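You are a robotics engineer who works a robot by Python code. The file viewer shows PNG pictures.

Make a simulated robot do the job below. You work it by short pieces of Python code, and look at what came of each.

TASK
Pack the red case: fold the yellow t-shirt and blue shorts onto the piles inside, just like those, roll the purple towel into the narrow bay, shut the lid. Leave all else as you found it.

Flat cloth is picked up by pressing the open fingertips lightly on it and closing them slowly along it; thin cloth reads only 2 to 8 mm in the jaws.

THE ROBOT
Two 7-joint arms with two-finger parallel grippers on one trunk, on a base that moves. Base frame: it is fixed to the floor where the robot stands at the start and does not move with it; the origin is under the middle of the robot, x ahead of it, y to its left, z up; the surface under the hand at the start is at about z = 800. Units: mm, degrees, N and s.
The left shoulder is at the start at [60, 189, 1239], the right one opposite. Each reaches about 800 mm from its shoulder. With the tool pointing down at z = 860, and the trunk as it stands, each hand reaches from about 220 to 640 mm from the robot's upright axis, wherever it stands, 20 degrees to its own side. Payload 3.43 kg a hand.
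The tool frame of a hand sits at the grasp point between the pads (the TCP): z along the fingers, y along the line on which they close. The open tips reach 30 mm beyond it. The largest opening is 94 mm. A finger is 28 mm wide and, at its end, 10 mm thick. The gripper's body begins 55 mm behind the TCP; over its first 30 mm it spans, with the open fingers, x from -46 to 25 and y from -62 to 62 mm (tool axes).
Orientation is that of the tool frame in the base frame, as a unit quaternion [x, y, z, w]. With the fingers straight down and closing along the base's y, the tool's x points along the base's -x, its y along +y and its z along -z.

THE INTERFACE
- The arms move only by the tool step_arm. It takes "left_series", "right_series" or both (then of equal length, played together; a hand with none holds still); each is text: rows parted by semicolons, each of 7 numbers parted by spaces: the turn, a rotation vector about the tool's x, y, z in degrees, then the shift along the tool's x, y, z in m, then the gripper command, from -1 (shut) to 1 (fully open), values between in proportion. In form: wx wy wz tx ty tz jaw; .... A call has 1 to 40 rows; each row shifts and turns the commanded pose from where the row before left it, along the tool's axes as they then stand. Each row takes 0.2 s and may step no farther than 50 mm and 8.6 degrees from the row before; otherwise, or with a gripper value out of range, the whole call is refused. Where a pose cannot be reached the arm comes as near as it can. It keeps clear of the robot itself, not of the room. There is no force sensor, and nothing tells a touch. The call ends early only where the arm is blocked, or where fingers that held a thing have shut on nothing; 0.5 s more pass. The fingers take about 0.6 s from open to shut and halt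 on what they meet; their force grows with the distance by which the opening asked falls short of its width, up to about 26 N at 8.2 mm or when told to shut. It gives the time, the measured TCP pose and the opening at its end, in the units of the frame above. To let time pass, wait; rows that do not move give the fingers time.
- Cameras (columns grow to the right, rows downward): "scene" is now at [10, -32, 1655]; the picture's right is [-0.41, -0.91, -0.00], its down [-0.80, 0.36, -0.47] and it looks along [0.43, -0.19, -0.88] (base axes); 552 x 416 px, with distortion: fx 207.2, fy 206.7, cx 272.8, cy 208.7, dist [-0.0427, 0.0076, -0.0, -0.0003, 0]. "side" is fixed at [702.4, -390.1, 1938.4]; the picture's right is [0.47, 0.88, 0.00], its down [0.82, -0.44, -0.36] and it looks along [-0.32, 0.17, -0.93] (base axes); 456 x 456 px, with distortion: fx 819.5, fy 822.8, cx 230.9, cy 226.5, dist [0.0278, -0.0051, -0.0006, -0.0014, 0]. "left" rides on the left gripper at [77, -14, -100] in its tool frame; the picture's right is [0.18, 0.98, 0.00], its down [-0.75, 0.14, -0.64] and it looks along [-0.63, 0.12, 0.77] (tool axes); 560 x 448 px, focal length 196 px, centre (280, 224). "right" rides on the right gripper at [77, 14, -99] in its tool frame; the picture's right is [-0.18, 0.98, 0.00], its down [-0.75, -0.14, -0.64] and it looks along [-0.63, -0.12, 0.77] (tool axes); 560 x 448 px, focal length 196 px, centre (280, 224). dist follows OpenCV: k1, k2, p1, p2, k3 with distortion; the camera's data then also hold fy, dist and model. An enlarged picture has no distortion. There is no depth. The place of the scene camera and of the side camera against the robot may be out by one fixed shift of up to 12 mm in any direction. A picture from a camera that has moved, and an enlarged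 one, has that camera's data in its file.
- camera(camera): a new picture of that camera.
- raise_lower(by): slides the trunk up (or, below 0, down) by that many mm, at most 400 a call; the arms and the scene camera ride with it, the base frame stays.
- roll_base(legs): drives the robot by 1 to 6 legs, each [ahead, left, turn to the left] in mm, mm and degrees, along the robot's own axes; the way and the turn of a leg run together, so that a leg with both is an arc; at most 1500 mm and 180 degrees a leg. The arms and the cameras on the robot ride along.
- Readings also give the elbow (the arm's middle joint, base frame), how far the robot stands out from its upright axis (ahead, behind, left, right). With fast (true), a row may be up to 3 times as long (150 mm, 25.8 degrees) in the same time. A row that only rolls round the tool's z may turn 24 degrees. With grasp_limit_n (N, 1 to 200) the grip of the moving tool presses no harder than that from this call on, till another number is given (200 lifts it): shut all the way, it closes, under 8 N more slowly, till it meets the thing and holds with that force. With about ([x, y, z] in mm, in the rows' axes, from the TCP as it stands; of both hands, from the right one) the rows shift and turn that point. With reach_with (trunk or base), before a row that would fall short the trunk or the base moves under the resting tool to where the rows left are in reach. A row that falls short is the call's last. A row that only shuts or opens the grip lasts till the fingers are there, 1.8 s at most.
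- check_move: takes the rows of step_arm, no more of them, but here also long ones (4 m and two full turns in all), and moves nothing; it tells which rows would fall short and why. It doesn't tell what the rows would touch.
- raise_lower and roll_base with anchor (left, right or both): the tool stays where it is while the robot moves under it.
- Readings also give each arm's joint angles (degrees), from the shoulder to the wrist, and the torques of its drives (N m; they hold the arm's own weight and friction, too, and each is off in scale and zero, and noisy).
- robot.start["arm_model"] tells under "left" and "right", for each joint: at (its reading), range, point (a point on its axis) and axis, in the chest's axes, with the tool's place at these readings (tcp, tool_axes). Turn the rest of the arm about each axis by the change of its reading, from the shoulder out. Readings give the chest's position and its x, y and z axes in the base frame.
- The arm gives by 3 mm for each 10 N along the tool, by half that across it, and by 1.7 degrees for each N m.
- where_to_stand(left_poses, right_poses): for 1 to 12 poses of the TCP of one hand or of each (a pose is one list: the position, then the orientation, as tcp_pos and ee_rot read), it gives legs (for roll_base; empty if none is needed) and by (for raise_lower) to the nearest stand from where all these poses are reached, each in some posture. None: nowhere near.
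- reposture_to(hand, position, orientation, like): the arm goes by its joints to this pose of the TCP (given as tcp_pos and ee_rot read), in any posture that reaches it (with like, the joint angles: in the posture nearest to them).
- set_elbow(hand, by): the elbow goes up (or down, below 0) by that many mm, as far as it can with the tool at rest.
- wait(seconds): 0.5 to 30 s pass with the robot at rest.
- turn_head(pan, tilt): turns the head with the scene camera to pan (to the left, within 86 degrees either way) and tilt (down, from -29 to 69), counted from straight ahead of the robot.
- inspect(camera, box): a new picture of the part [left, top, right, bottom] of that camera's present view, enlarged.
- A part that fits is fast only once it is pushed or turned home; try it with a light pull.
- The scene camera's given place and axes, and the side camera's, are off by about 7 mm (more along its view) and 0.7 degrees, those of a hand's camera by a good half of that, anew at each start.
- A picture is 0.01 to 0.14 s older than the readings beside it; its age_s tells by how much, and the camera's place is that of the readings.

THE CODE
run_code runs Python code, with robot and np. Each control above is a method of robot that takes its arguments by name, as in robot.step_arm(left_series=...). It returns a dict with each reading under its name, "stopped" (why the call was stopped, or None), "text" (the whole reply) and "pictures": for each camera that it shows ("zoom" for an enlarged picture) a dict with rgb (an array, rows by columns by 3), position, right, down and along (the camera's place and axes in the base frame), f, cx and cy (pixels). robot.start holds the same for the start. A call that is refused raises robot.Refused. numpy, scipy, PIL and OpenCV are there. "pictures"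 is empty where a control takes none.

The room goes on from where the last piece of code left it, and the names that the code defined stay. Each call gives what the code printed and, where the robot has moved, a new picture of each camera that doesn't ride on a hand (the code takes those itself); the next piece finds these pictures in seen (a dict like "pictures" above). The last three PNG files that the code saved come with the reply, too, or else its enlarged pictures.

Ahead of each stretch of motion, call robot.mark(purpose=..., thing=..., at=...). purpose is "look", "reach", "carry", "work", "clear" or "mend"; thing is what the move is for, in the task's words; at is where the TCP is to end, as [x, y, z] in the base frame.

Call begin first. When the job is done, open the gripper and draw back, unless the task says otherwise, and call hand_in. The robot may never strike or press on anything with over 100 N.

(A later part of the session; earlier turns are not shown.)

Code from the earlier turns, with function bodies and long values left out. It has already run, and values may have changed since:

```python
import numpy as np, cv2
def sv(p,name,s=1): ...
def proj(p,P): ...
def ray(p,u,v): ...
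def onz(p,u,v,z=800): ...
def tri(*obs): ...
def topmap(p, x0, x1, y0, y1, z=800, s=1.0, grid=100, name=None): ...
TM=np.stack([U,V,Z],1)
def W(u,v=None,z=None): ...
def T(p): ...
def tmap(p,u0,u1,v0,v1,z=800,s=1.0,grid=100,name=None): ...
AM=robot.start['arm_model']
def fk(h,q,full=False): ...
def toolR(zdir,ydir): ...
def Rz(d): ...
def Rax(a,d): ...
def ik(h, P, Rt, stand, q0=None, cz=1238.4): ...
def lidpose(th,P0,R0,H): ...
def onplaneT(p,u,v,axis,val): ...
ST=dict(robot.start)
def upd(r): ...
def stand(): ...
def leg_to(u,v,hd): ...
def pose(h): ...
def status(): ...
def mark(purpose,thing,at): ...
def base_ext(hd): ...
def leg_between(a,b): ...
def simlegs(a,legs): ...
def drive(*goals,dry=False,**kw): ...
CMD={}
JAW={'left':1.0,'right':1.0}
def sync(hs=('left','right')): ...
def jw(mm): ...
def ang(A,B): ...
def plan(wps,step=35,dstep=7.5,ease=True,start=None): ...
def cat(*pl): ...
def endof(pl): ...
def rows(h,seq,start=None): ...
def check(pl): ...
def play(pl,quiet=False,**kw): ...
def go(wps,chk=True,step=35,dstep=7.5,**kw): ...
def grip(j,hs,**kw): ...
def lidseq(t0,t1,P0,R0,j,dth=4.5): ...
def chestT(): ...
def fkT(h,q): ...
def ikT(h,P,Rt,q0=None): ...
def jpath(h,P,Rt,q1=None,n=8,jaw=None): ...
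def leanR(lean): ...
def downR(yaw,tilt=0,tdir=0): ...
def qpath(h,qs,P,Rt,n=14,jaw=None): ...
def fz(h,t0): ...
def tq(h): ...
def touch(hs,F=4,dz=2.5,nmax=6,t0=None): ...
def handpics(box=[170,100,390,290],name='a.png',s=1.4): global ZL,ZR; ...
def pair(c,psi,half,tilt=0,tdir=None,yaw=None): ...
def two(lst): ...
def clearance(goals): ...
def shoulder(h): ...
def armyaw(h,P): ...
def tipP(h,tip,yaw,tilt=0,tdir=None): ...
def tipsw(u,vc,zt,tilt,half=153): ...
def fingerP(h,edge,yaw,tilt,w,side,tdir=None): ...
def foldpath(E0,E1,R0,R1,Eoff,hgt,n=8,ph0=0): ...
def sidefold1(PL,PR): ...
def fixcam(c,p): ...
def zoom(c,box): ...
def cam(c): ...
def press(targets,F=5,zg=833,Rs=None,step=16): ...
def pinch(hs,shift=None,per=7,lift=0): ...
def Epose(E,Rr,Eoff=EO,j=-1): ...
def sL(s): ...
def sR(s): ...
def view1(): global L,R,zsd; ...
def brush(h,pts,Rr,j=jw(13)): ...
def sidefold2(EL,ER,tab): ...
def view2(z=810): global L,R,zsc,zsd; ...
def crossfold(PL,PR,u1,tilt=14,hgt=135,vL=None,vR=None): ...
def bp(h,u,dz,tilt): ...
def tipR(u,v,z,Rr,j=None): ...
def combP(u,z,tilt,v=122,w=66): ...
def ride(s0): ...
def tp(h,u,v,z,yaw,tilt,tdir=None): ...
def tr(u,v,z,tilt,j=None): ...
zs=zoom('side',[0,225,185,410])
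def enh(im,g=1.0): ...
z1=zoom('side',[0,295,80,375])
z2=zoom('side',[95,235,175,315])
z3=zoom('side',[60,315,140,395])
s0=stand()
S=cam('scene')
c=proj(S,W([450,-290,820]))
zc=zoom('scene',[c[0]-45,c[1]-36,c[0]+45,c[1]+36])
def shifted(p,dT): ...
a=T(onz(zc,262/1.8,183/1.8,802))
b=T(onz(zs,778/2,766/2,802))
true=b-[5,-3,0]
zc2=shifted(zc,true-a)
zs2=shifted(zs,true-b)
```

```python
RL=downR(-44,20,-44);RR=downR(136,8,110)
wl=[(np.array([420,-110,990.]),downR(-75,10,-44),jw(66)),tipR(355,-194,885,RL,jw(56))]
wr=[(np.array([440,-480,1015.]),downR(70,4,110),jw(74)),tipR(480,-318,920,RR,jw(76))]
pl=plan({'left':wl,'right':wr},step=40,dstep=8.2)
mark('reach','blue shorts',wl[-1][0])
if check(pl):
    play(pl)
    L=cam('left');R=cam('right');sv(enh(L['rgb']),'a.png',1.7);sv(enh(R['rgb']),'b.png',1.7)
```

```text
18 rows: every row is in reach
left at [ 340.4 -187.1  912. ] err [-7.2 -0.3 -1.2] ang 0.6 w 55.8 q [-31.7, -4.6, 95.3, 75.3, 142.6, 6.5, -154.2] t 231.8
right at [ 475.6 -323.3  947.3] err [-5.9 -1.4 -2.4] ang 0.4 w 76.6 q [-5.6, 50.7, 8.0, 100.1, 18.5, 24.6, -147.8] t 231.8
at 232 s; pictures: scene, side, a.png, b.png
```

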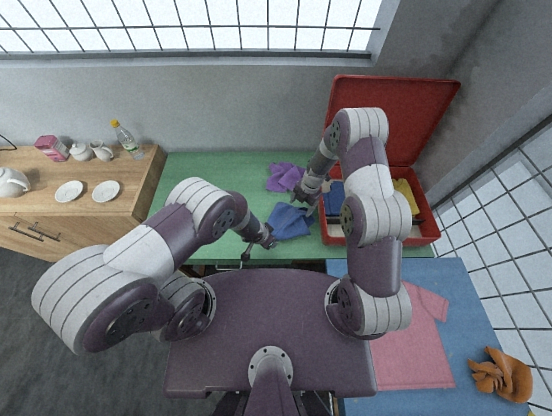

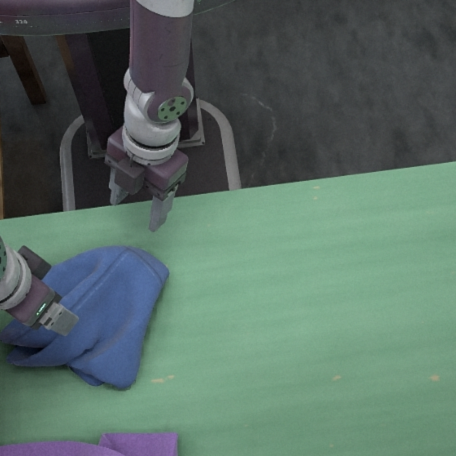

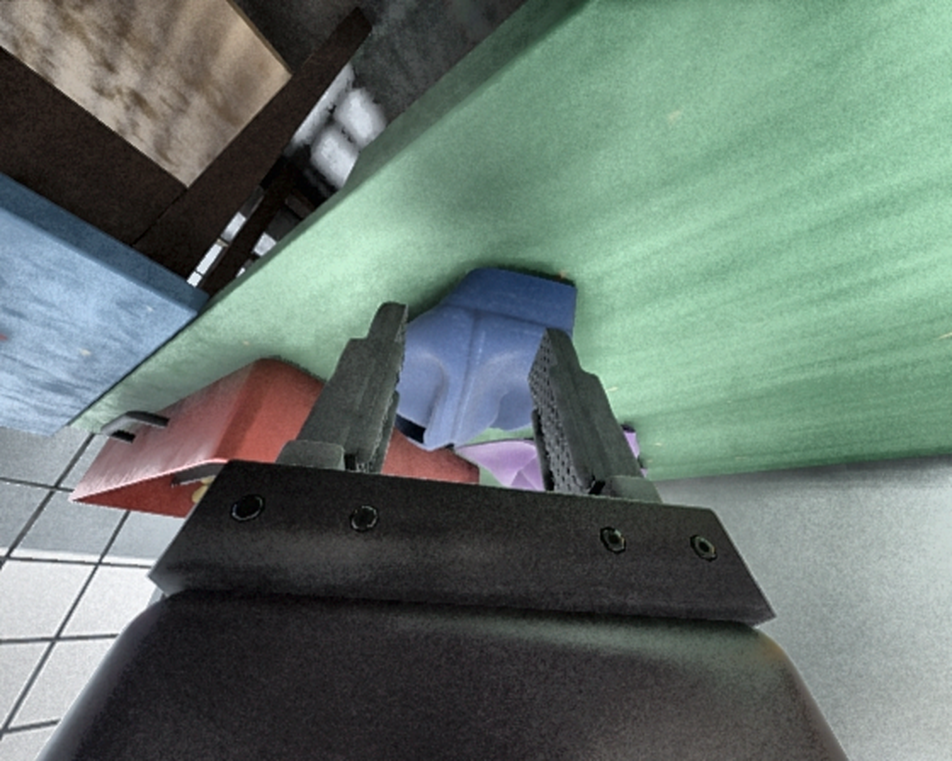

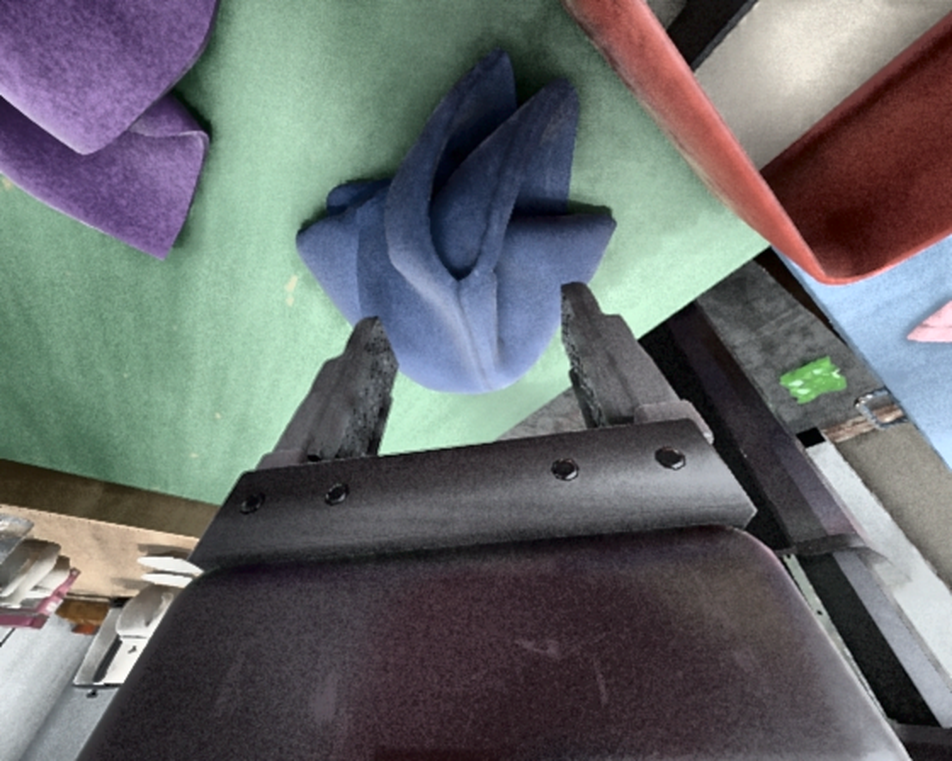

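```python
sync()
ZL=zoom('left',[215,145,355,275]);ZR=zoom('right',[165,20,375,240])
sv(enh(ZL['rgb']),'a.png',1.8);sv(enh(ZR['rgb']),'b.png',2)
print(ZL['rgb'].shape,ZR['rgb'].shape)
for p,n in((ZL,1.8),(ZR,2)):
    print([np.round(proj(p,W(x))*n) for x in ([379,-217,832],[476,-309.5,867],[436,-174,815])])
print(ST['left_elbow'] if 'left_elbow' in ST else [k for k in ST])
```

```text
(448, 560, 3) (448, 560, 3)
[array([475., 249.]), array([375., 703.]), array([820., 281.])]
[array([650., 851.]), array([572., 597.]), array([474., 818.])]
[162.0, -152.0, 1360.1]
at 232 s; pictures: a.png, b.png
```

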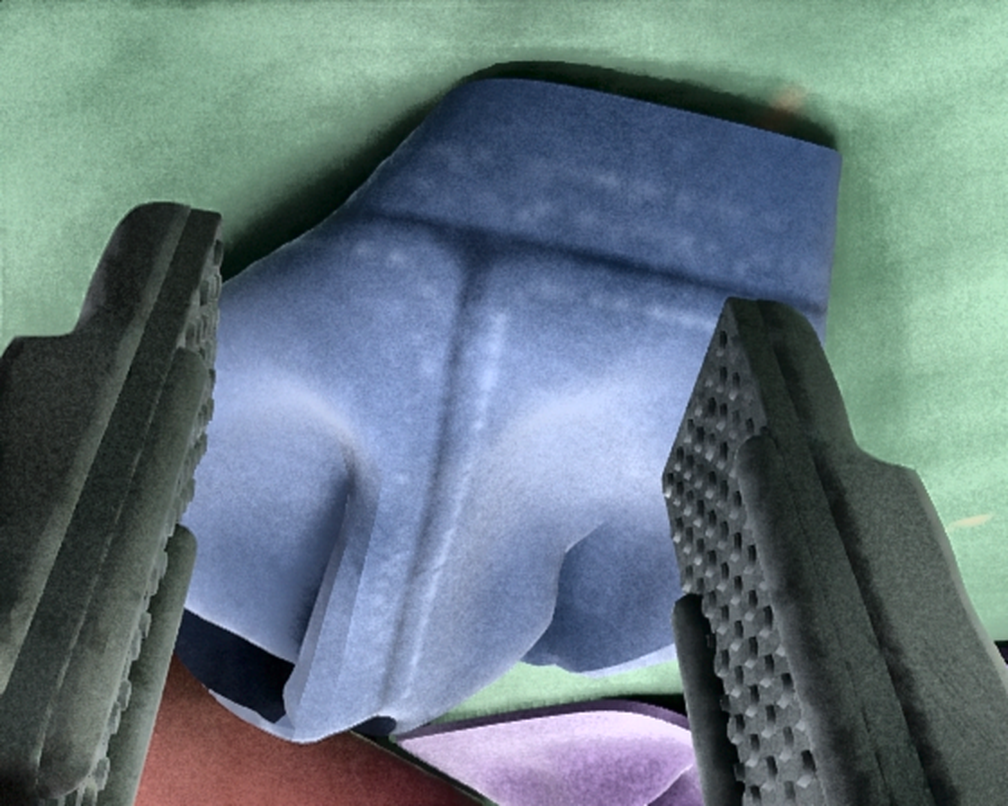

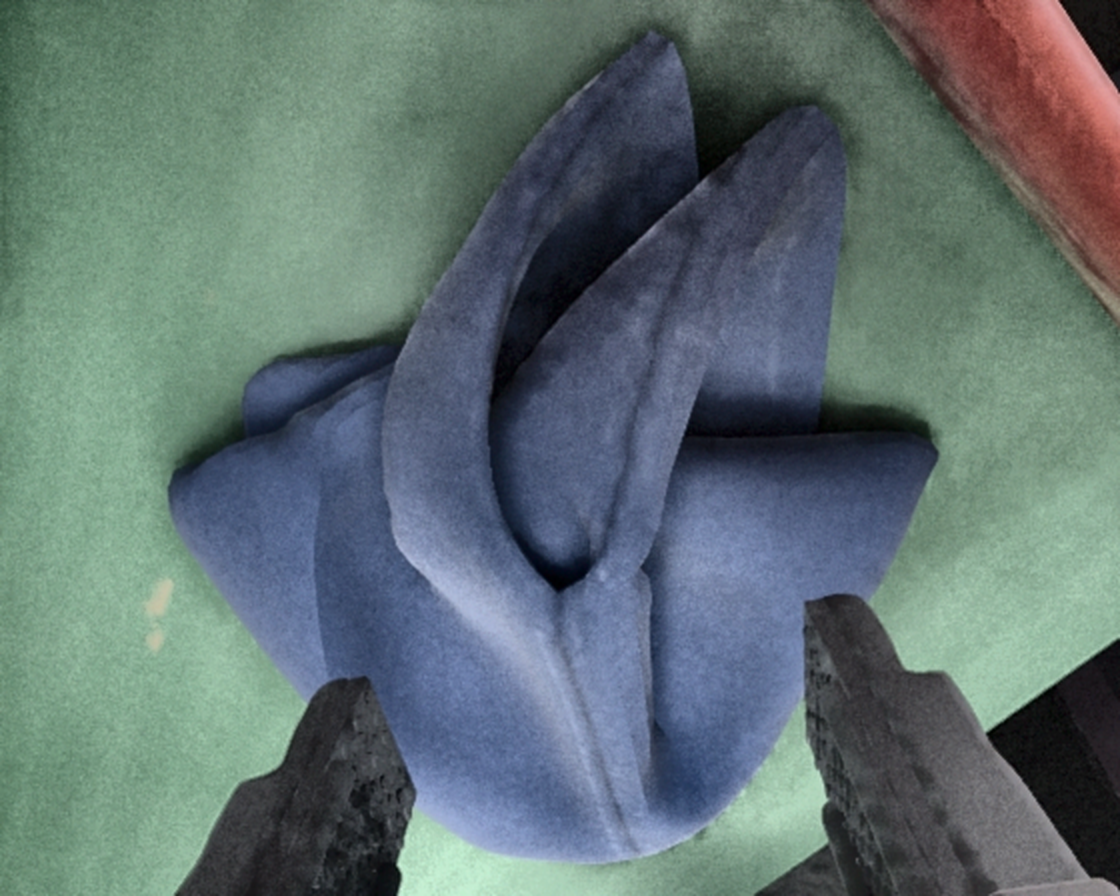

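```python
for n,obs in [('junction',[(ZL,478/1.8,248/1.8),(zs2,630/2,120/2),(zc2,315/1.8,530/1.8)]),('crotch',[(ZR,561/2,590/2),(zs2,305/2,456/2),(zc2,533/1.8,281/1.8)]),('band far corner',[(ZL,840/1.8,153/1.8),(zs2,834/2,232/2),(zc2,187/1.8,482/1.8)]),('band near corner',[(ZL,478/1.8,80/1.8),(zc2,285/1.8,577/1.8)]),('overhang',[(ZR,645/2,572/2),(zc2,578/1.8,300/1.8),(ZL,300/1.8,740/1.8)])]:
    X,e=tri(*obs);print(n,T(X),e)
RL=downR(-44,16,-44);RR=downR(136,12,136)
p1=plan({'left':[tipR(377,-215,811,RL,jw(58))],'right':[tipR(470,-304,838,RR,jw(70))]},step=22)
check(p1)
for h in p1: print(h,ikT(h,p1[h][-1][0],p1[h][-1][1]),ikT(h,p1[h][-1][0],p1[h][-1][1],[-35,45,5,110,0,10,-9]))
up={'left':[tipR(385,-205,950,downR(-50,16,-50),-1),tipR(520,-90,1060,downR(-90,14,-90),-1)],'right':[tipR(472,-308,950,downR(130,12,130),-1),tipR(520,-225,1030,downR(90,14,90),-1)]}
p2=plan(up,start=endof(p1));check(cat(p1,p2))
```

```text
junction [ 379.  -216.7  832. ] [0.3, 1.1, 1.4]
crotch [ 477.4 -309.4  866.3] [1.6, 1.3, 0.8]
band far corner [ 412.3 -162.1  807. ] [1.1, 0.5, 1.5]
band near corner [ 364.9 -206.5  811. ] [1.9, 1.9]
overhang [ 467.3 -327.4  874.5] [1.6, 3.3, 2.9]
5 rows: every row is in reach
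left (array([ -32.9,   25.9,   84. ,   58.4,  142. ,    4.9, -152.8]), np.float64(0.0020527301621622554)) (array([-32.9,  61.3,  18.1, 109.1,  -7.4, -24.4,  -3.9]), np.float64(0.0021013320522959853))
right (array([  -6.6,   66.3,    7.7,   87.6,   20.4,   27.7, -148.2]), np.float64(0.0009210130723363733)) (array([  -6.6,   70.8,   -1.6,   93.1, -159.1,  -27. ,   31.2]), np.float64(0.014821271463975263))
17 rows: every row is in reach
at 232 s; pictures: scene, side
```

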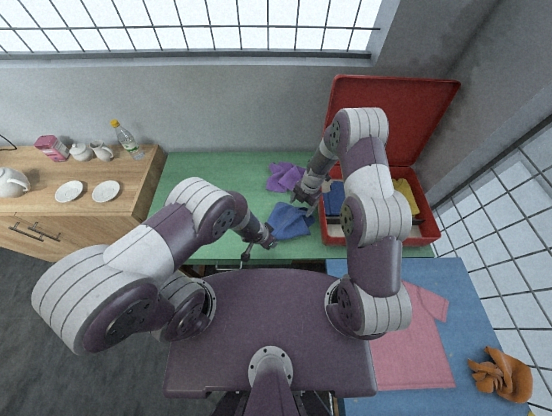

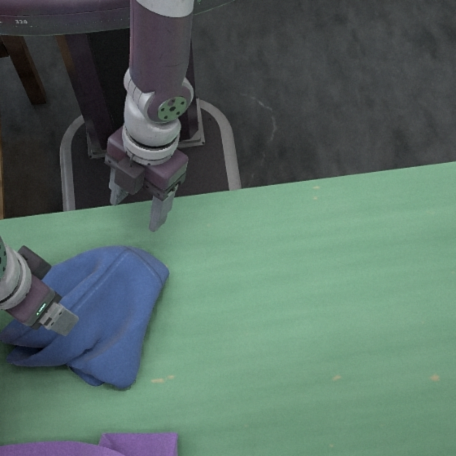

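```python
def simq(pl,every=2):
    for h,s in pl.items():
        q=np.array(ST[h+'_joint angles'])
        for i,(P,Rr,j) in enumerate(s):
            q,e=ikT(h,P,Rr,q)
            if i%every==0 or i==len(s)-1: print(h,i,np.round(P),np.round(q),round(float(e),2))
simq({'left':cat(p1,p2)['left']})
Pt,Rt,_=tipR(362,-200,872,RL)
q0=np.array(ST['left_joint angles']);q1,e=ikT('left',Pt,Rt,[-33,50,10,112,-7,-15,-4]);print(q1,e)
for s in np.linspace(0,1,7):
    p,r=fkT('left',q0+(q1-q0)*s);print(np.round(p),np.round(r[:,2],2),np.round(r[:,1],2))
```

```text
left 0 [ 344. -190.  903.] [ -32.    1.   93.   73.  146.    7. -157.] 0.0
left 2 [ 361. -202.  865.] [ -33.   16.   89.   64.  145.    6. -156.] 0.0
left 4 [ 371. -209.  840.] [ -33.   26.   83.   59.  144.    5. -155.] 0.0
left 6 [ 372. -208.  891.] [ -32.   20.   73.   76.  139.    6. -153.] 0.0
left 8 [ 377. -202.  958.] [ -30.   19.   50.  100.  128.    6. -146.] 0.0
left 10 [ 395. -185. 1015.] [ -24.   33.    8.  126.   87.    9. -122.] 0.02
left 12 [ 437. -150. 1055.] [-15.  36.  -5. 124.  37.  21. -93.] 0.0
left 14 [ 486. -110. 1079.] [ -7.  40.  -9. 113.  25.  35. -97.] 0.0
left 16 [ 520.  -83. 1089.] [  -3.   45.  -11.  103.   20.   44. -102.] 0.0
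[-32.   50.   17.1 121.5  -8.  -24.4  -4.3] 0.0007595474255099984
[ 339. -186.  912.] [ 0.2 -0.2 -0.9] [0.7 0.7 0. ]
[ 328. -168.  909.] [ 0.1 -0.1 -1. ] [0.7 0.7 0. ]
[ 331. -150.  910.] [ 0.1 -0.  -1. ] [0.7 0.7 0.1]
[ 345. -140.  911.] [ 0.2  0.1 -1. ] [0.7 0.7 0.2]
[ 361. -145.  910.] [ 0.2  0.1 -1. ] [0.7 0.7 0.2]
[ 367. -165.  906.] [ 0.2 -0.  -1. ] [0.7 0.7 0.1]
[ 354. -195.  900.] [ 0.2 -0.2 -1. ] [ 0.7  0.7 -0. ]
at 232 s; pictures: none, as the robot has not moved
```

```python
p1=plan({'left':[tipR(368,-207,850,RL,jw(58)),tipR(377,-215,811,RL,jw(58))],'right':[tipR(475,-301,880,RR,jw(70)),tipR(470,-297,842,RR,jw(70))]},step=20)
mark('reach','blue shorts',p1['left'][-1][0])
play(p1)
ZL=zoom('left',[170,110,390,290]);ZR=zoom('right',[170,110,390,290]);sv(np.hstack([enh(ZL['rgb']),enh(ZR['rgb'])]),'a.png',1.4)
```

```text
left at [ 372.4 -208.8  839.3] err [ 1.3  0.4 -0.5] ang 0.4 w 58.7 q [-32.4, 24.2, 86.9, 56.3, 138.2, 4.8, -149.2] t 233.5
right at [ 475.2 -300.6  871.2] err [ 0.7  0.7 -0.1] ang 0.1 w 69.3 q [-7.9, 65.0, 8.4, 87.4, 20.2, 28.1, -146.8] t 233.5
at 233 s; pictures: scene, side, a.png
```

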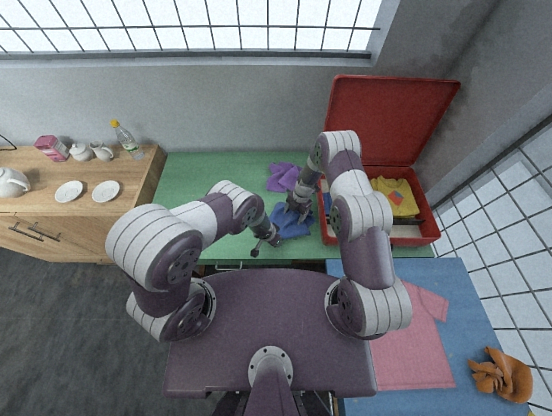

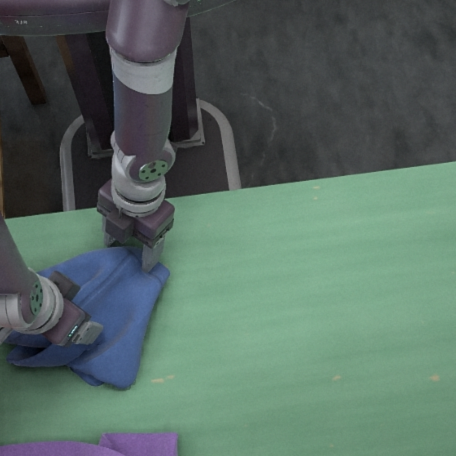

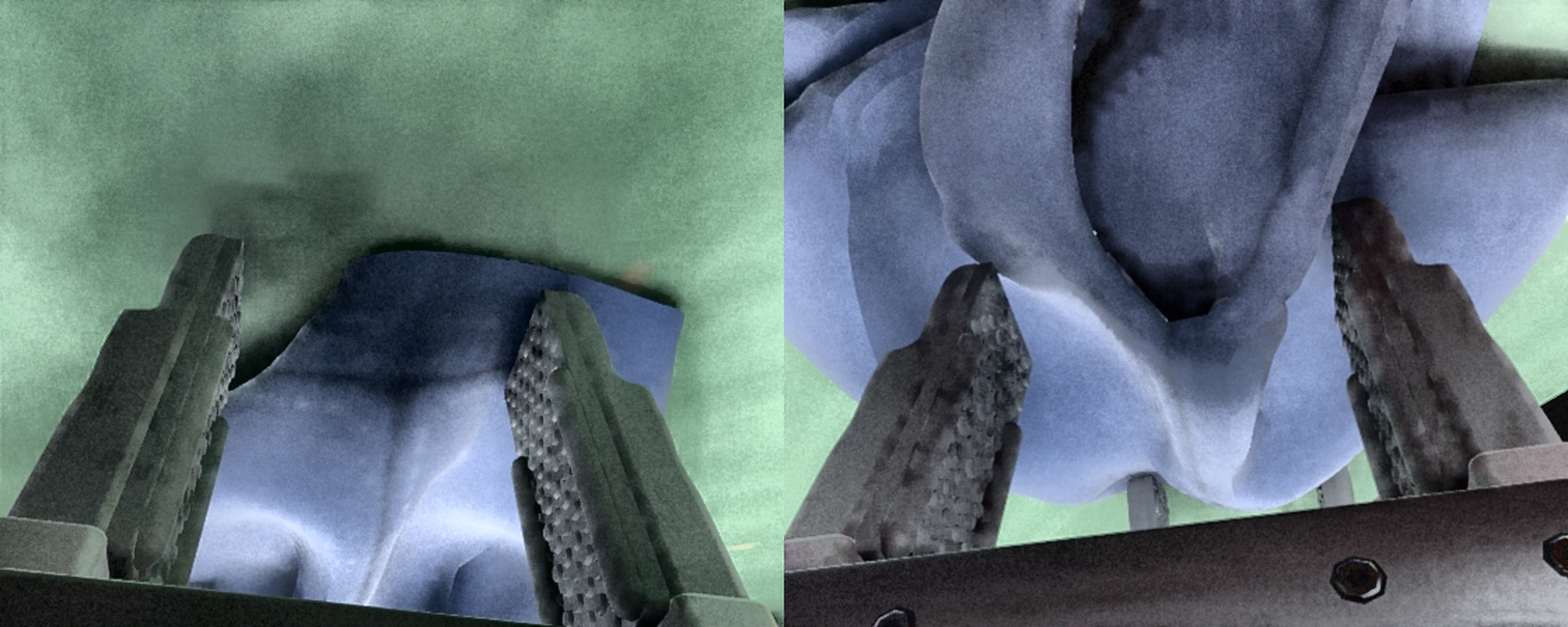

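```python
pinch(['left','right'],per=8)
ZL=zoom('left',[170,110,390,290]);ZR=zoom('right',[170,110,390,290]);sv(np.hstack([enh(ZL['rgb']),enh(ZR['rgb'])]),'a.png',1.4)
```

```text
left at [ 372.5 -208.6  840.3] err [1.4 0.7 0.5] ang 0.4 w 6.3 q [-32.4, 23.9, 87.1, 56.3, 138.1, 4.6, -149.1] t 246.8
right at [ 474.8 -301.4  871.2] err [ 0.3 -0.  -0.1] ang 0.2 w 7.6 q [-7.7, 64.8, 8.6, 87.5, 20.7, 28.0, -147.4] t 246.8
at 247 s; pictures: scene, side, a.png
```

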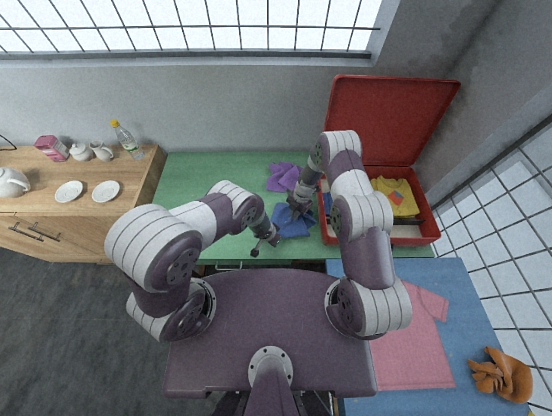

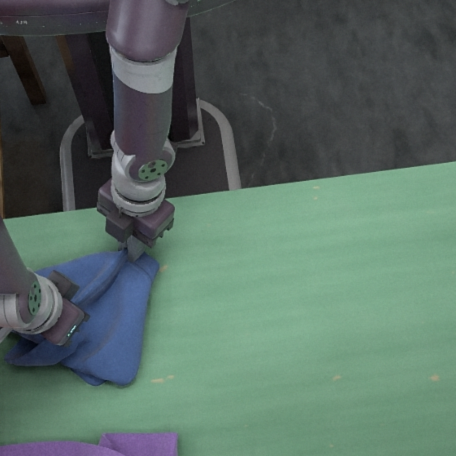

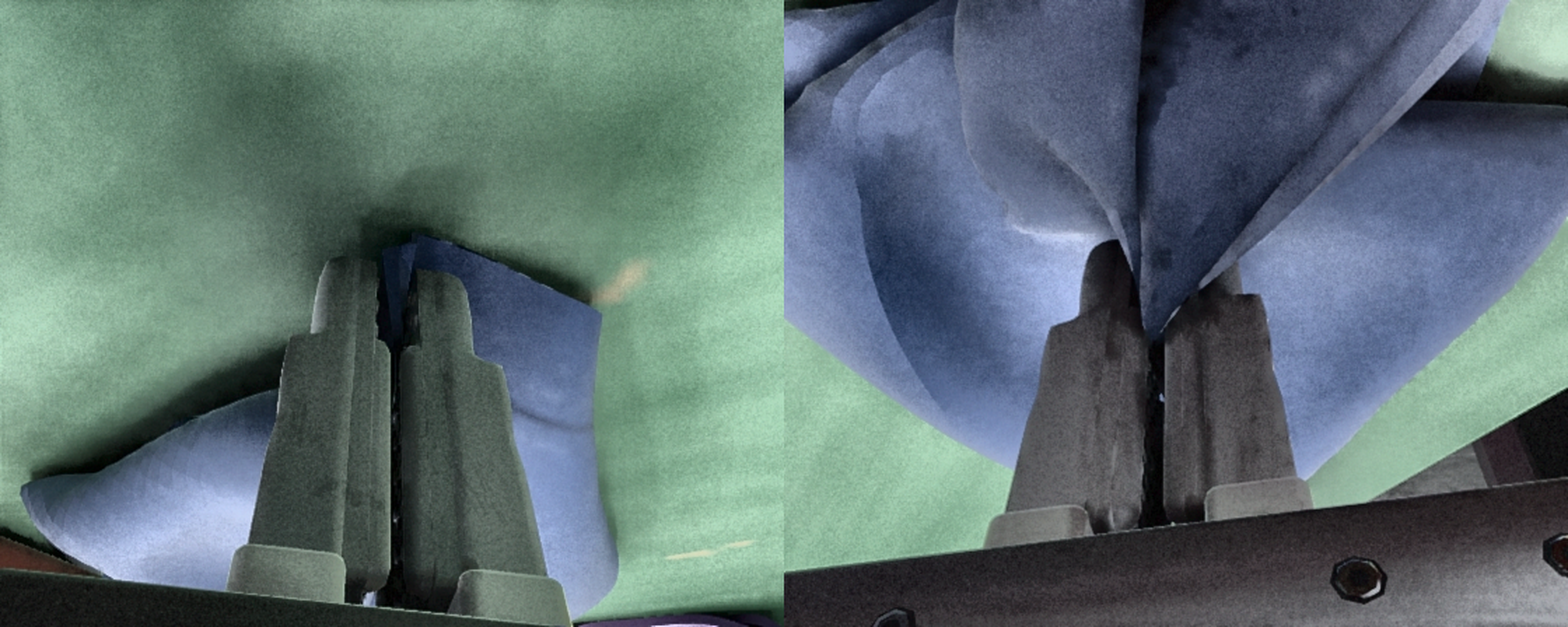

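```python
def seam(c,psi,th,tl,tr,d=129,j=-1):
    """c: midpoint of the tips; psi: direction waist->crotch; th: crotch lower by this angle"""
    e=Rz(psi)@[np.cos(np.radians(th)),0,-np.sin(np.radians(th))];c=np.array(c,float)
    a=c-e*d/2;b=c+e*d/2
    return tipR(*a,downR(psi,tl,psi),j),tipR(*b,downR(psi+180,tr,psi+180),j)
up=two([seam([426,-252,900],-44,-6,13,15),seam([460,-215,1000],-62,6,9,19),seam([505,-175,1062],-90,14,6,22)])
pl=plan(up,step=32)
mark('work','blue shorts',pl['left'][-1][0])
if check(pl):
    play(pl)
    S=cam('scene');c=proj(S,W([505,-190,950]))
    zc=zoom('scene',[c[0]-55,c[1]-44,c[0]+55,c[1]+44]);sv(enh(zc['rgb']),'b.png',1.8)
    L=cam('left');R=cam('right');sv(np.hstack([enh(L['rgb']),enh(R['rgb'])]),'a.png',1.5)
    D=cam('side');sv(enh(D['rgb']),'c.png',2)
```

```text
12 rows: every row is in reach
left at [ 504.1 -107.7 1107.9] err [-0.9  1.6  0.5] ang 0.6 w 6.3 q [-10.0, 44.7, -19.7, 110.1, 8.8, 43.6, -86.3] t 250.4
right at [ 505.7 -248.4 1074.3] err [0.7 0.4 0.1] ang 0.2 w 7.6 q [-8.5, 38.8, 3.5, 99.4, 35.2, 40.4, -109.2] t 250.4
at 252 s; pictures: scene, side, b.png, a.png, c.png
```

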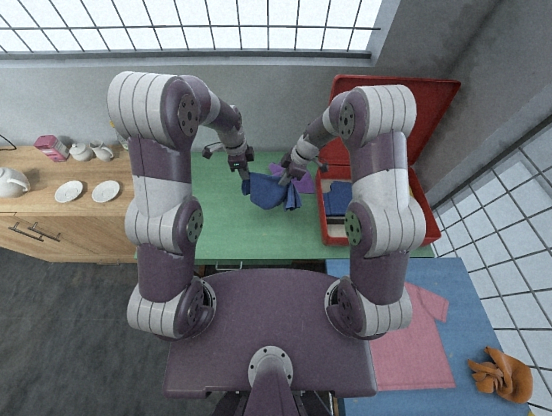

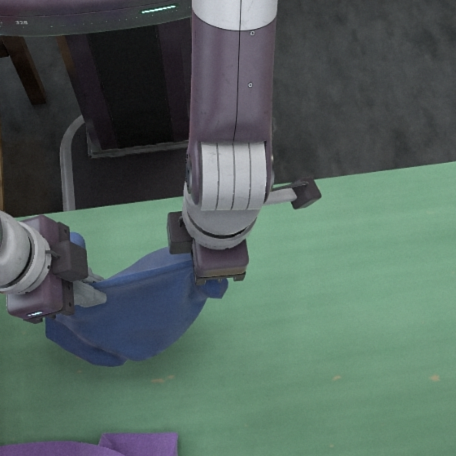

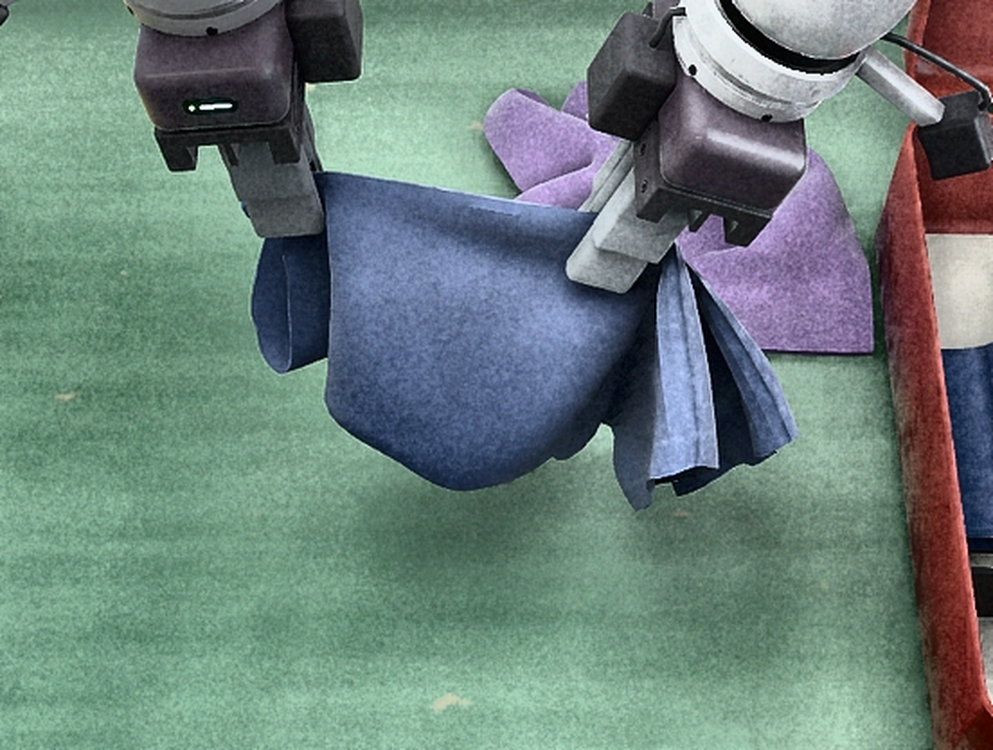

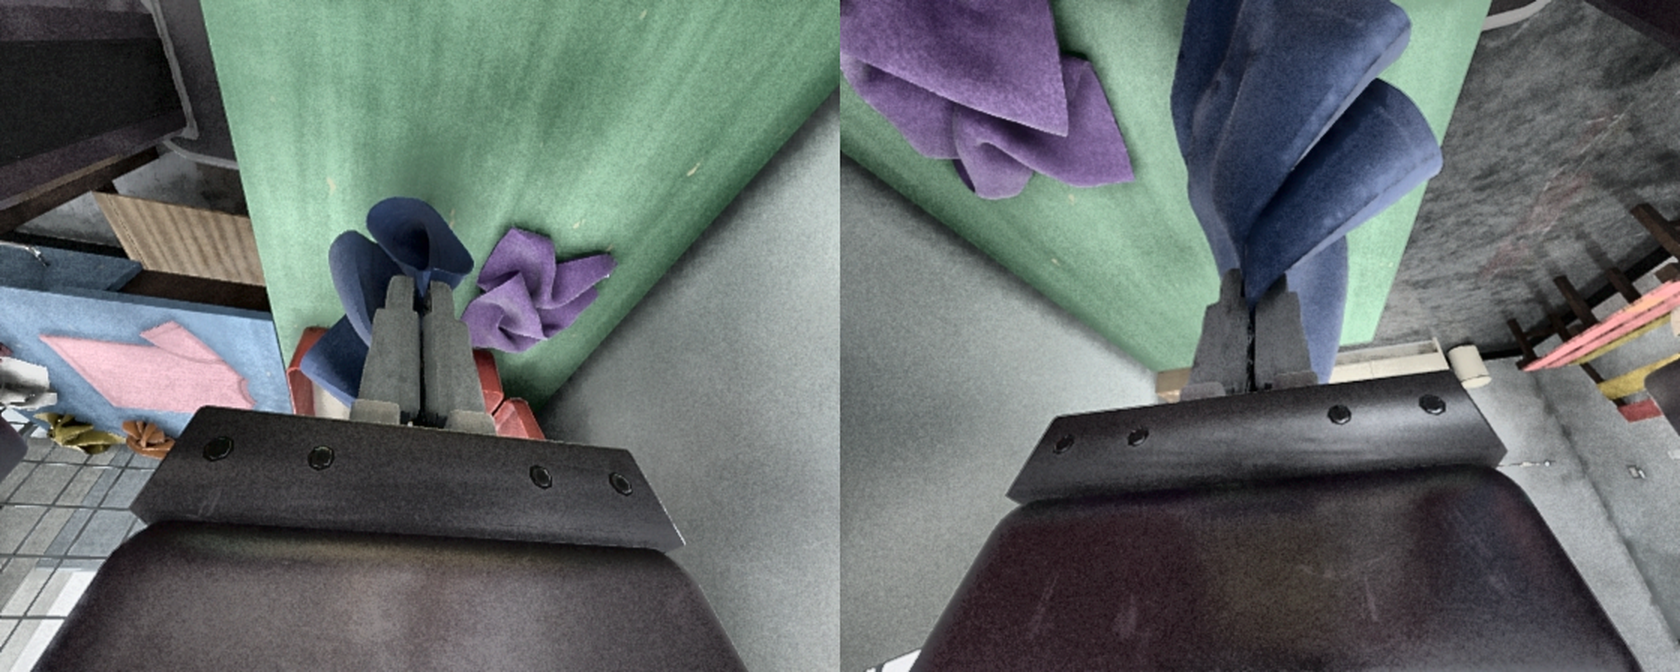

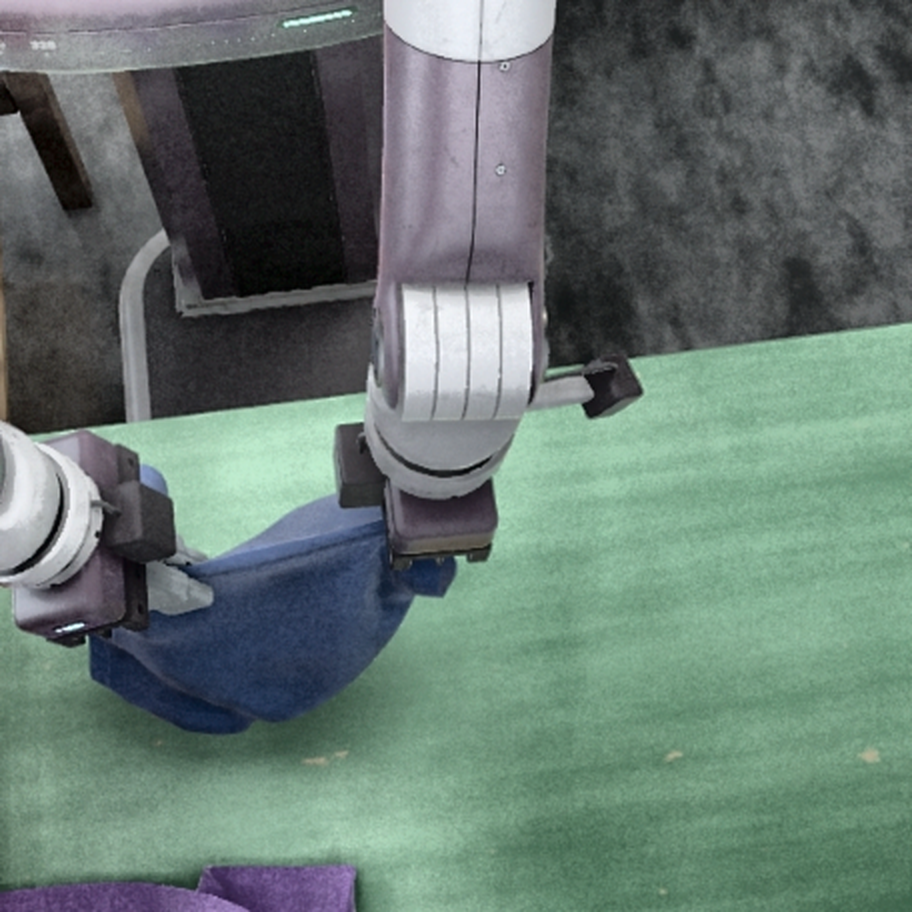

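```python
def gam(im,g=0.6): return enh((255*(im/255.)**g).astype(np.uint8))
ZL=zoom('left',[205,115,330,285]);sv(gam(ZL['rgb']),'a.png',1.9)
zc=zoom('scene',[c[0]-36,c[1]-30,c[0]+40,c[1]+30]);sv(gam(zc['rgb']),'b.png',2)
zs=zoom('side',[30,210,250,385]);sv(gam(zs['rgb']),'c.png',2.2)
```

```text
at 253 s; pictures: a.png, b.png, c.png
```

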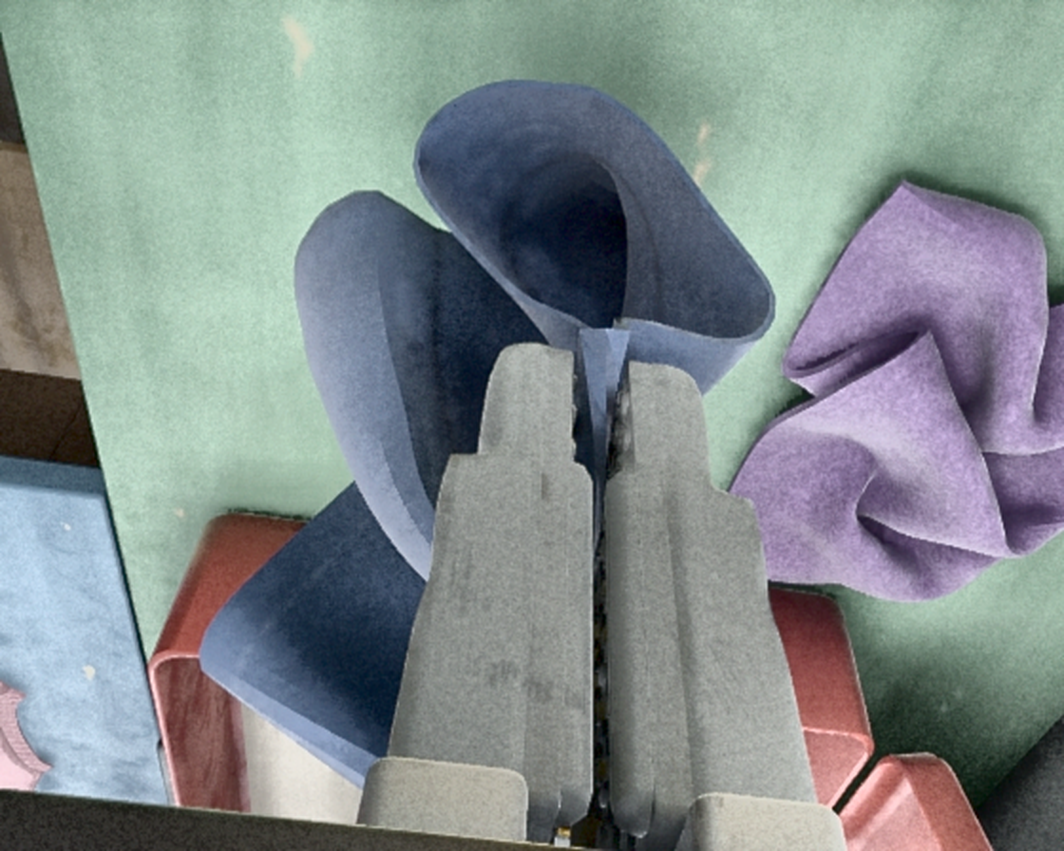

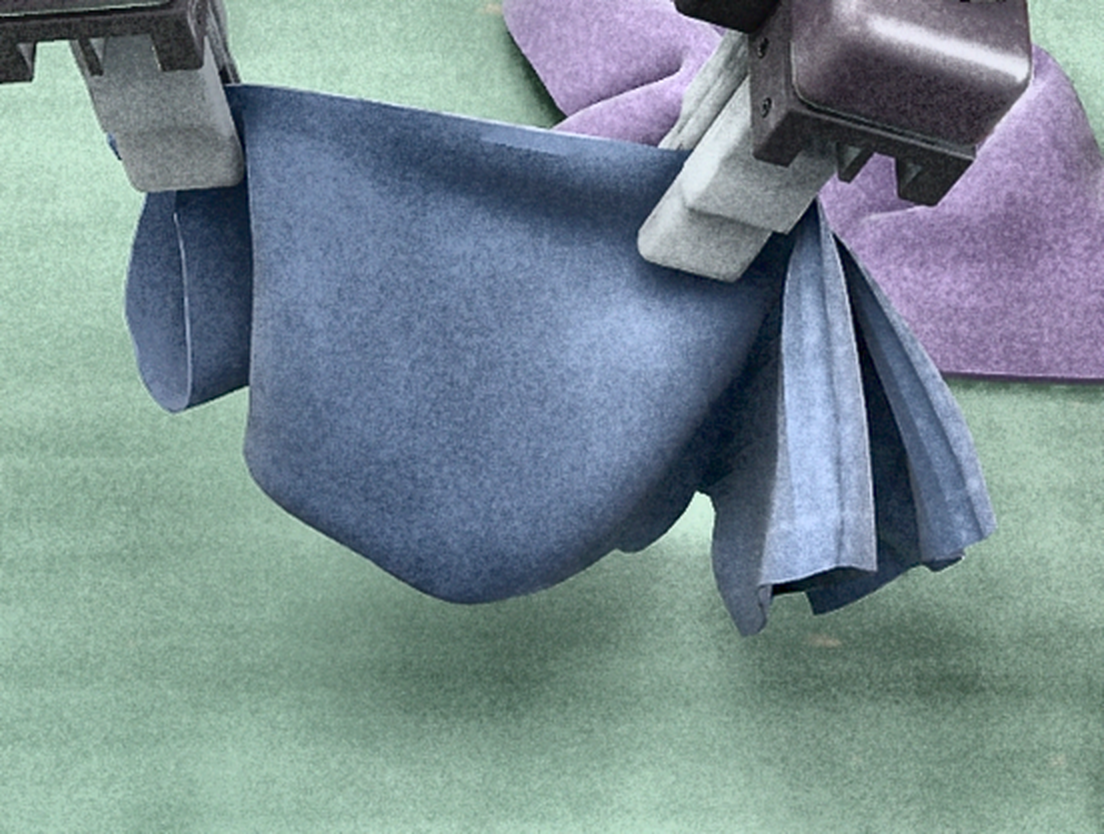

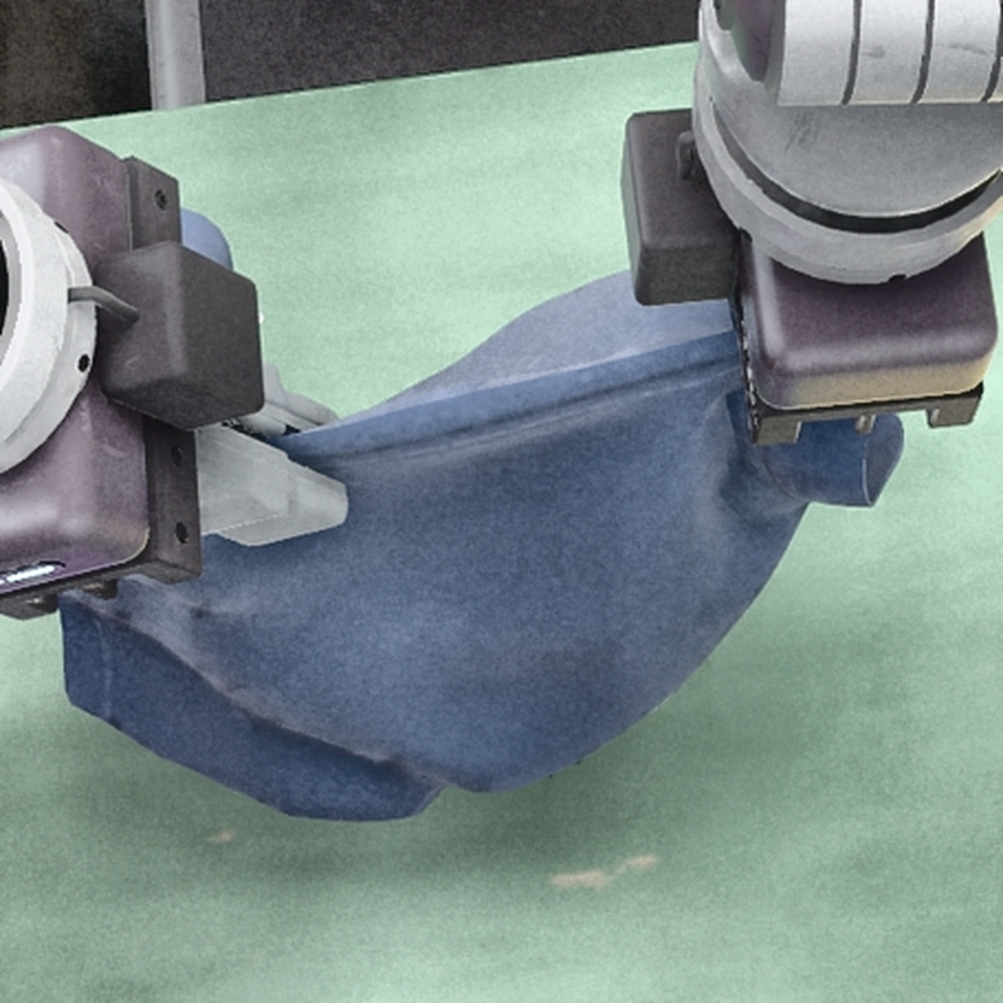

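```python
zc2=shifted(zc,[8,-12,0]);zs2=shifted(zs,[-5,3,0])
def epi(pa,xa,ya,pb,sb,zs_=range(820,1081,20)):
    out=[]
    for z in zs_:
        X=onz(pa,xa,ya,z);out.append((z,tuple(np.round(T(X)[:2])),tuple(np.round(proj(pb,X)*sb))))
    return out
for n,(x,y) in {'ring bottom':(510,80),'ring left':(416,160),'ring right':(773,305),'bulge low':(365,190)}.items():
    print(n)
    for o in epi(ZL,x/1.9,y/1.9,zc2,2,range(840,1081,30)): print('  ',o, np.round(proj(zs2,W([*o[1],o[0]]))*2.2))
```

```text
ring bottom
   (840, (np.float64(481.0), np.float64(-154.0)), (np.float64(380.0), np.float64(699.0))) [676. 563.]
   (870, (np.float64(482.0), np.float64(-142.0)), (np.float64(338.0), np.float64(652.0))) [711. 534.]
   (900, (np.float64(482.0), np.float64(-130.0)), (np.float64(292.0), np.float64(603.0))) [747. 500.]
   (930, (np.float64(483.0), np.float64(-118.0)), (np.float64(244.0), np.float64(550.0))) [786. 467.]
   (960, (np.float64(484.0), np.float64(-107.0)), (np.float64(193.0), np.float64(495.0))) [823. 434.]
   (990, (np.float64(484.0), np.float64(-95.0)), (np.float64(139.0), np.float64(436.0))) [865. 394.]
   (1020, (np.float64(485.0), np.float64(-83.0)), (np.float64(81.0), np.float64(372.0))) [910. 356.]
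   (1050, (np.float64(486.0), np.float64(-71.0)), (np.float64(20.0), np.float64(305.0))) [958. 316.]
   (1080, (np.float64(486.0), np.float64(-60.0)), (np.float64(-47.0), np.float64(233.0))) [1004.  270.]
ring left
   (840, (np.float64(450.0), np.float64(-189.0)), (np.float64(489.0), np.float64(785.0))) [551. 480.]
   (870, (np.float64(453.0), np.float64(-174.0)), (np.float64(439.0), np.float64(733.0))) [593. 454.]
   (900, (np.float64(457.0), np.float64(-159.0)), (np.float64(386.0), np.float64(677.0))) [638. 431.]
   (930, (np.float64(460.0), np.float64(-145.0)), (np.float64(331.0), np.float64(619.0))) [681. 402.]
   (960, (np.float64(463.0), np.float64(-130.0)), (np.float64(272.0), np.float64(556.0))) [730. 372.]
   (990, (np.float64(467.0), np.float64(-115.0)), (np.float64(209.0), np.float64(490.0))) [782. 344.]
   (1020, (np.float64(470.0), np.float64(-101.0)), (np.float64(142.0), np.float64(420.0))) [833. 311.]
   (1050, (np.float64(473.0), np.float64(-86.0)), (np.float64(71.0), np.float64(345.0))) [892. 275.]
   (1080, (np.float64(476.0), np.float64(-71.0)), (np.float64(-5.0), np.float64(265.0))) [953. 238.]
ring right
   (840, (np.float64(600.0), np.float64(-223.0)), (np.float64(594.0), np.float64(391.0))) [487. 988.]
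   (870, (np.float64(591.0), np.float64(-205.0)), (np.float64(542.0), np.float64(364.0))) [536. 931.]
   (900, (np.float64(581.0), np.float64(-188.0)), (np.float64(486.0), np.float64(335.0))) [583. 868.]
   (930, (np.float64(572.0), np.float64(-170.0)), (np.float64(427.0), np.float64(304.0))) [636. 805.]
   (960, (np.float64(563.0), np.float64(-153.0)), (np.float64(364.0), np.float64(271.0))) [688. 740.]
   (990, (np.float64(553.0), np.float64(-135.0)), (np.float64(296.0), np.float64(236.0))) [747. 667.]
   (1020, (np.float64(544.0), np.float64(-118.0)), (np.float64(222.0), np.float64(197.0))) [804. 595.]
   (1050, (np.float64(535.0), np.float64(-100.0)), (np.float64(143.0), np.float64(156.0))) [869. 518.]
   (1080, (np.float64(525.0), np.float64(-82.0)), (np.float64(58.0), np.float64(111.0))) [936. 434.]
bulge low
   (840, (np.float64(432.0), np.float64(-204.0)), (np.float64(537.0), np.float64(838.0))) [496. 431.]
   (870, (np.float64(437.0), np.float64(-188.0)), (np.float64(484.0), np.float64(782.0))) [541. 410.]
   (900, (np.float64(441.0), np.float64(-172.0)), (np.float64(428.0), np.float64(723.0))) [587. 384.]
   (930, (np.float64(446.0), np.float64(-156.0)), (np.float64(369.0), np.float64(660.0))) [637. 361.]
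   (960, (np.float64(451.0), np.float64(-140.0)), (np.float64(306.0), np.float64(594.0))) [689. 336.]
   (990, (np.float64(456.0), np.float64(-124.0)), (np.float64(240.0), np.float64(524.0))) [744. 310.]
   (1020, (np.float64(461.0), np.float64(-108.0)), (np.float64(169.0), np.float64(449.0))) [802. 282.]
   (1050, (np.float64(465.0), np.float64(-92.0)), (np.float64(94.0), np.float64(370.0))) [864. 249.]
   (1080, (np.float64(470.0), np.float64(-76.0)), (np.float64(14.0), np.float64(285.0))) [930. 217.]
at 253 s; pictures: none, as the robot has not moved
```

```python
def handpts(P,Rr,j):
    w=(j+1)*47;pts=[]
    for z in (25,5,-15,-35):
        for y in (-w/2-6,w/2+6): pts.append((0,y,z,15))
    for y in (-35,0,35): pts+= [(-10,y,-72,36)]
    pts+=[(-10,0,-105,48),(0,0,-150,45),(0,0,-195,45),(80,0,-104,28),(50,0,-125,15)]
    a=np.array(pts,float);return P+a[:,:3]@Rr.T,a[:,3]
def handgap(pl,other=None):
    out=[]
    n=len(next(iter(pl.values())))
    for i in range(n):
        s={h:(pl[h][i] if h in pl else (CMD[h][0],CMD[h][1],JAW[h])) for h in('left','right')}
        A,ra=handpts(*s['left']);B,rb=handpts(*s['right'])
        out.append(int((np.linalg.norm(A[:,None]-B[None],axis=2)-ra[:,None]-rb[None]).min()))
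    return out
RL1=downR(90,55,-90);RR1=downR(-90,48,90)
wl=[tipR(503,-110,1100,downR(-80,6,-90),-1),tipR(490,-110,1135,downR(0,25,-70),-1),tipR(475,-130,1145,RL1,-1)]
wr=[tipR(505,-262,1085,downR(85,22,90),jw(50)),tipR(490,-330,1125,downR(0,30,75),jw(80)),tipR(475,-290,1130,RR1,jw(84))]
pl=plan({'left':wl,'right':wr},step=35,dstep=8.3)
check(pl);print(handgap(pl));simq(pl,3)
```

```text
25 rows: left hand would fall short: row 17, 18, 19, 20, 21, 22, 23, 24 (row 17: joint 6 at its end (1 is at the shoulder); short by 1.0 mm and 5.0 degrees; another posture of the arm reaches the last pose; with reach_with the robot looks for a place from which the rows are in reach)
right hand would fall short: row 17, 18, 19, 20, 21, 22, 23 (row 17: joint 6 at its end (1 is at the shoulder); short by 1.0 mm and 8.0 degrees; another posture of the arm reaches the last pose; with reach_with the robot looks for a place from which the rows are in reach)
[86, 102, 110, 118, 126, 134, 142, 147, 149, 149, 149, 149, 148, 148, 149, 150, 151, 151, 152, 152, 151, 150, 148, 144, 143]
left 0 [ 504. -108. 1116.] [-10.  45. -20. 109.   8.  46. -82.] 0.0
left 3 [ 500. -104. 1142.] [ -8.  42. -21. 109.  13.  49. -65.] 0.0
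left 6 [ 494. -101. 1154.] [ -5.  39. -21. 113.  21.  49. -50.] 0.0
left 9 [ 489.  -99. 1161.] [ -2.  36. -20. 117.  30.  45. -36.] 0.0
left 12 [ 485.  -98. 1162.] [ -1.  34. -19. 120.  37.  44. -21.] 0.0
left 15 [ 481.  -99. 1162.] [  2.  34. -12. 113.  40.  53.  -3.] 2.63
left 18 [ 479. -100. 1162.] [  4.  35. -12. 117.  49.  53.  11.] 22.11
left 21 [ 476. -103. 1162.] [  6.  35. -12. 121.  58.  53.  25.] 36.19
left 24 [ 475. -105. 1162.] [  6.  35. -12. 124.  66.  53.  36.] 42.93
right 0 [ 505. -258. 1089.] [  -7.   38.    3.  100.   34.   42. -107.] 0.0
right 3 [ 503. -296. 1128.] [ -1.  34.   0. 101.  33.  49. -90.] 0.0
right 6 [ 497. -323. 1142.] [  4.  31.  -0. 104.  36.  50. -73.] 0.0
right 9 [ 490. -340. 1149.] [  8.  29.  -0. 108.  40.  49. -54.] 0.0
right 12 [ 485. -344. 1151.] [  9.  28.  -0. 110.  42.  49. -33.] 0.0
right 15 [ 482. -343. 1151.] [ 10.  36. -12. 115.  43.  53. -12.] 5.71
right 18 [ 479. -339. 1151.] [ 10.  36. -12. 117.  47.  53.   7.] 19.23
right 21 [ 476. -327. 1151.] [ 10.  36. -12. 120.  53.  53.  25.] 27.68
right 24 [ 475. -312. 1150.] [  9.  37. -12. 121.  59.  53.  39.] 29.62
at 253 s; pictures: scene, side
```

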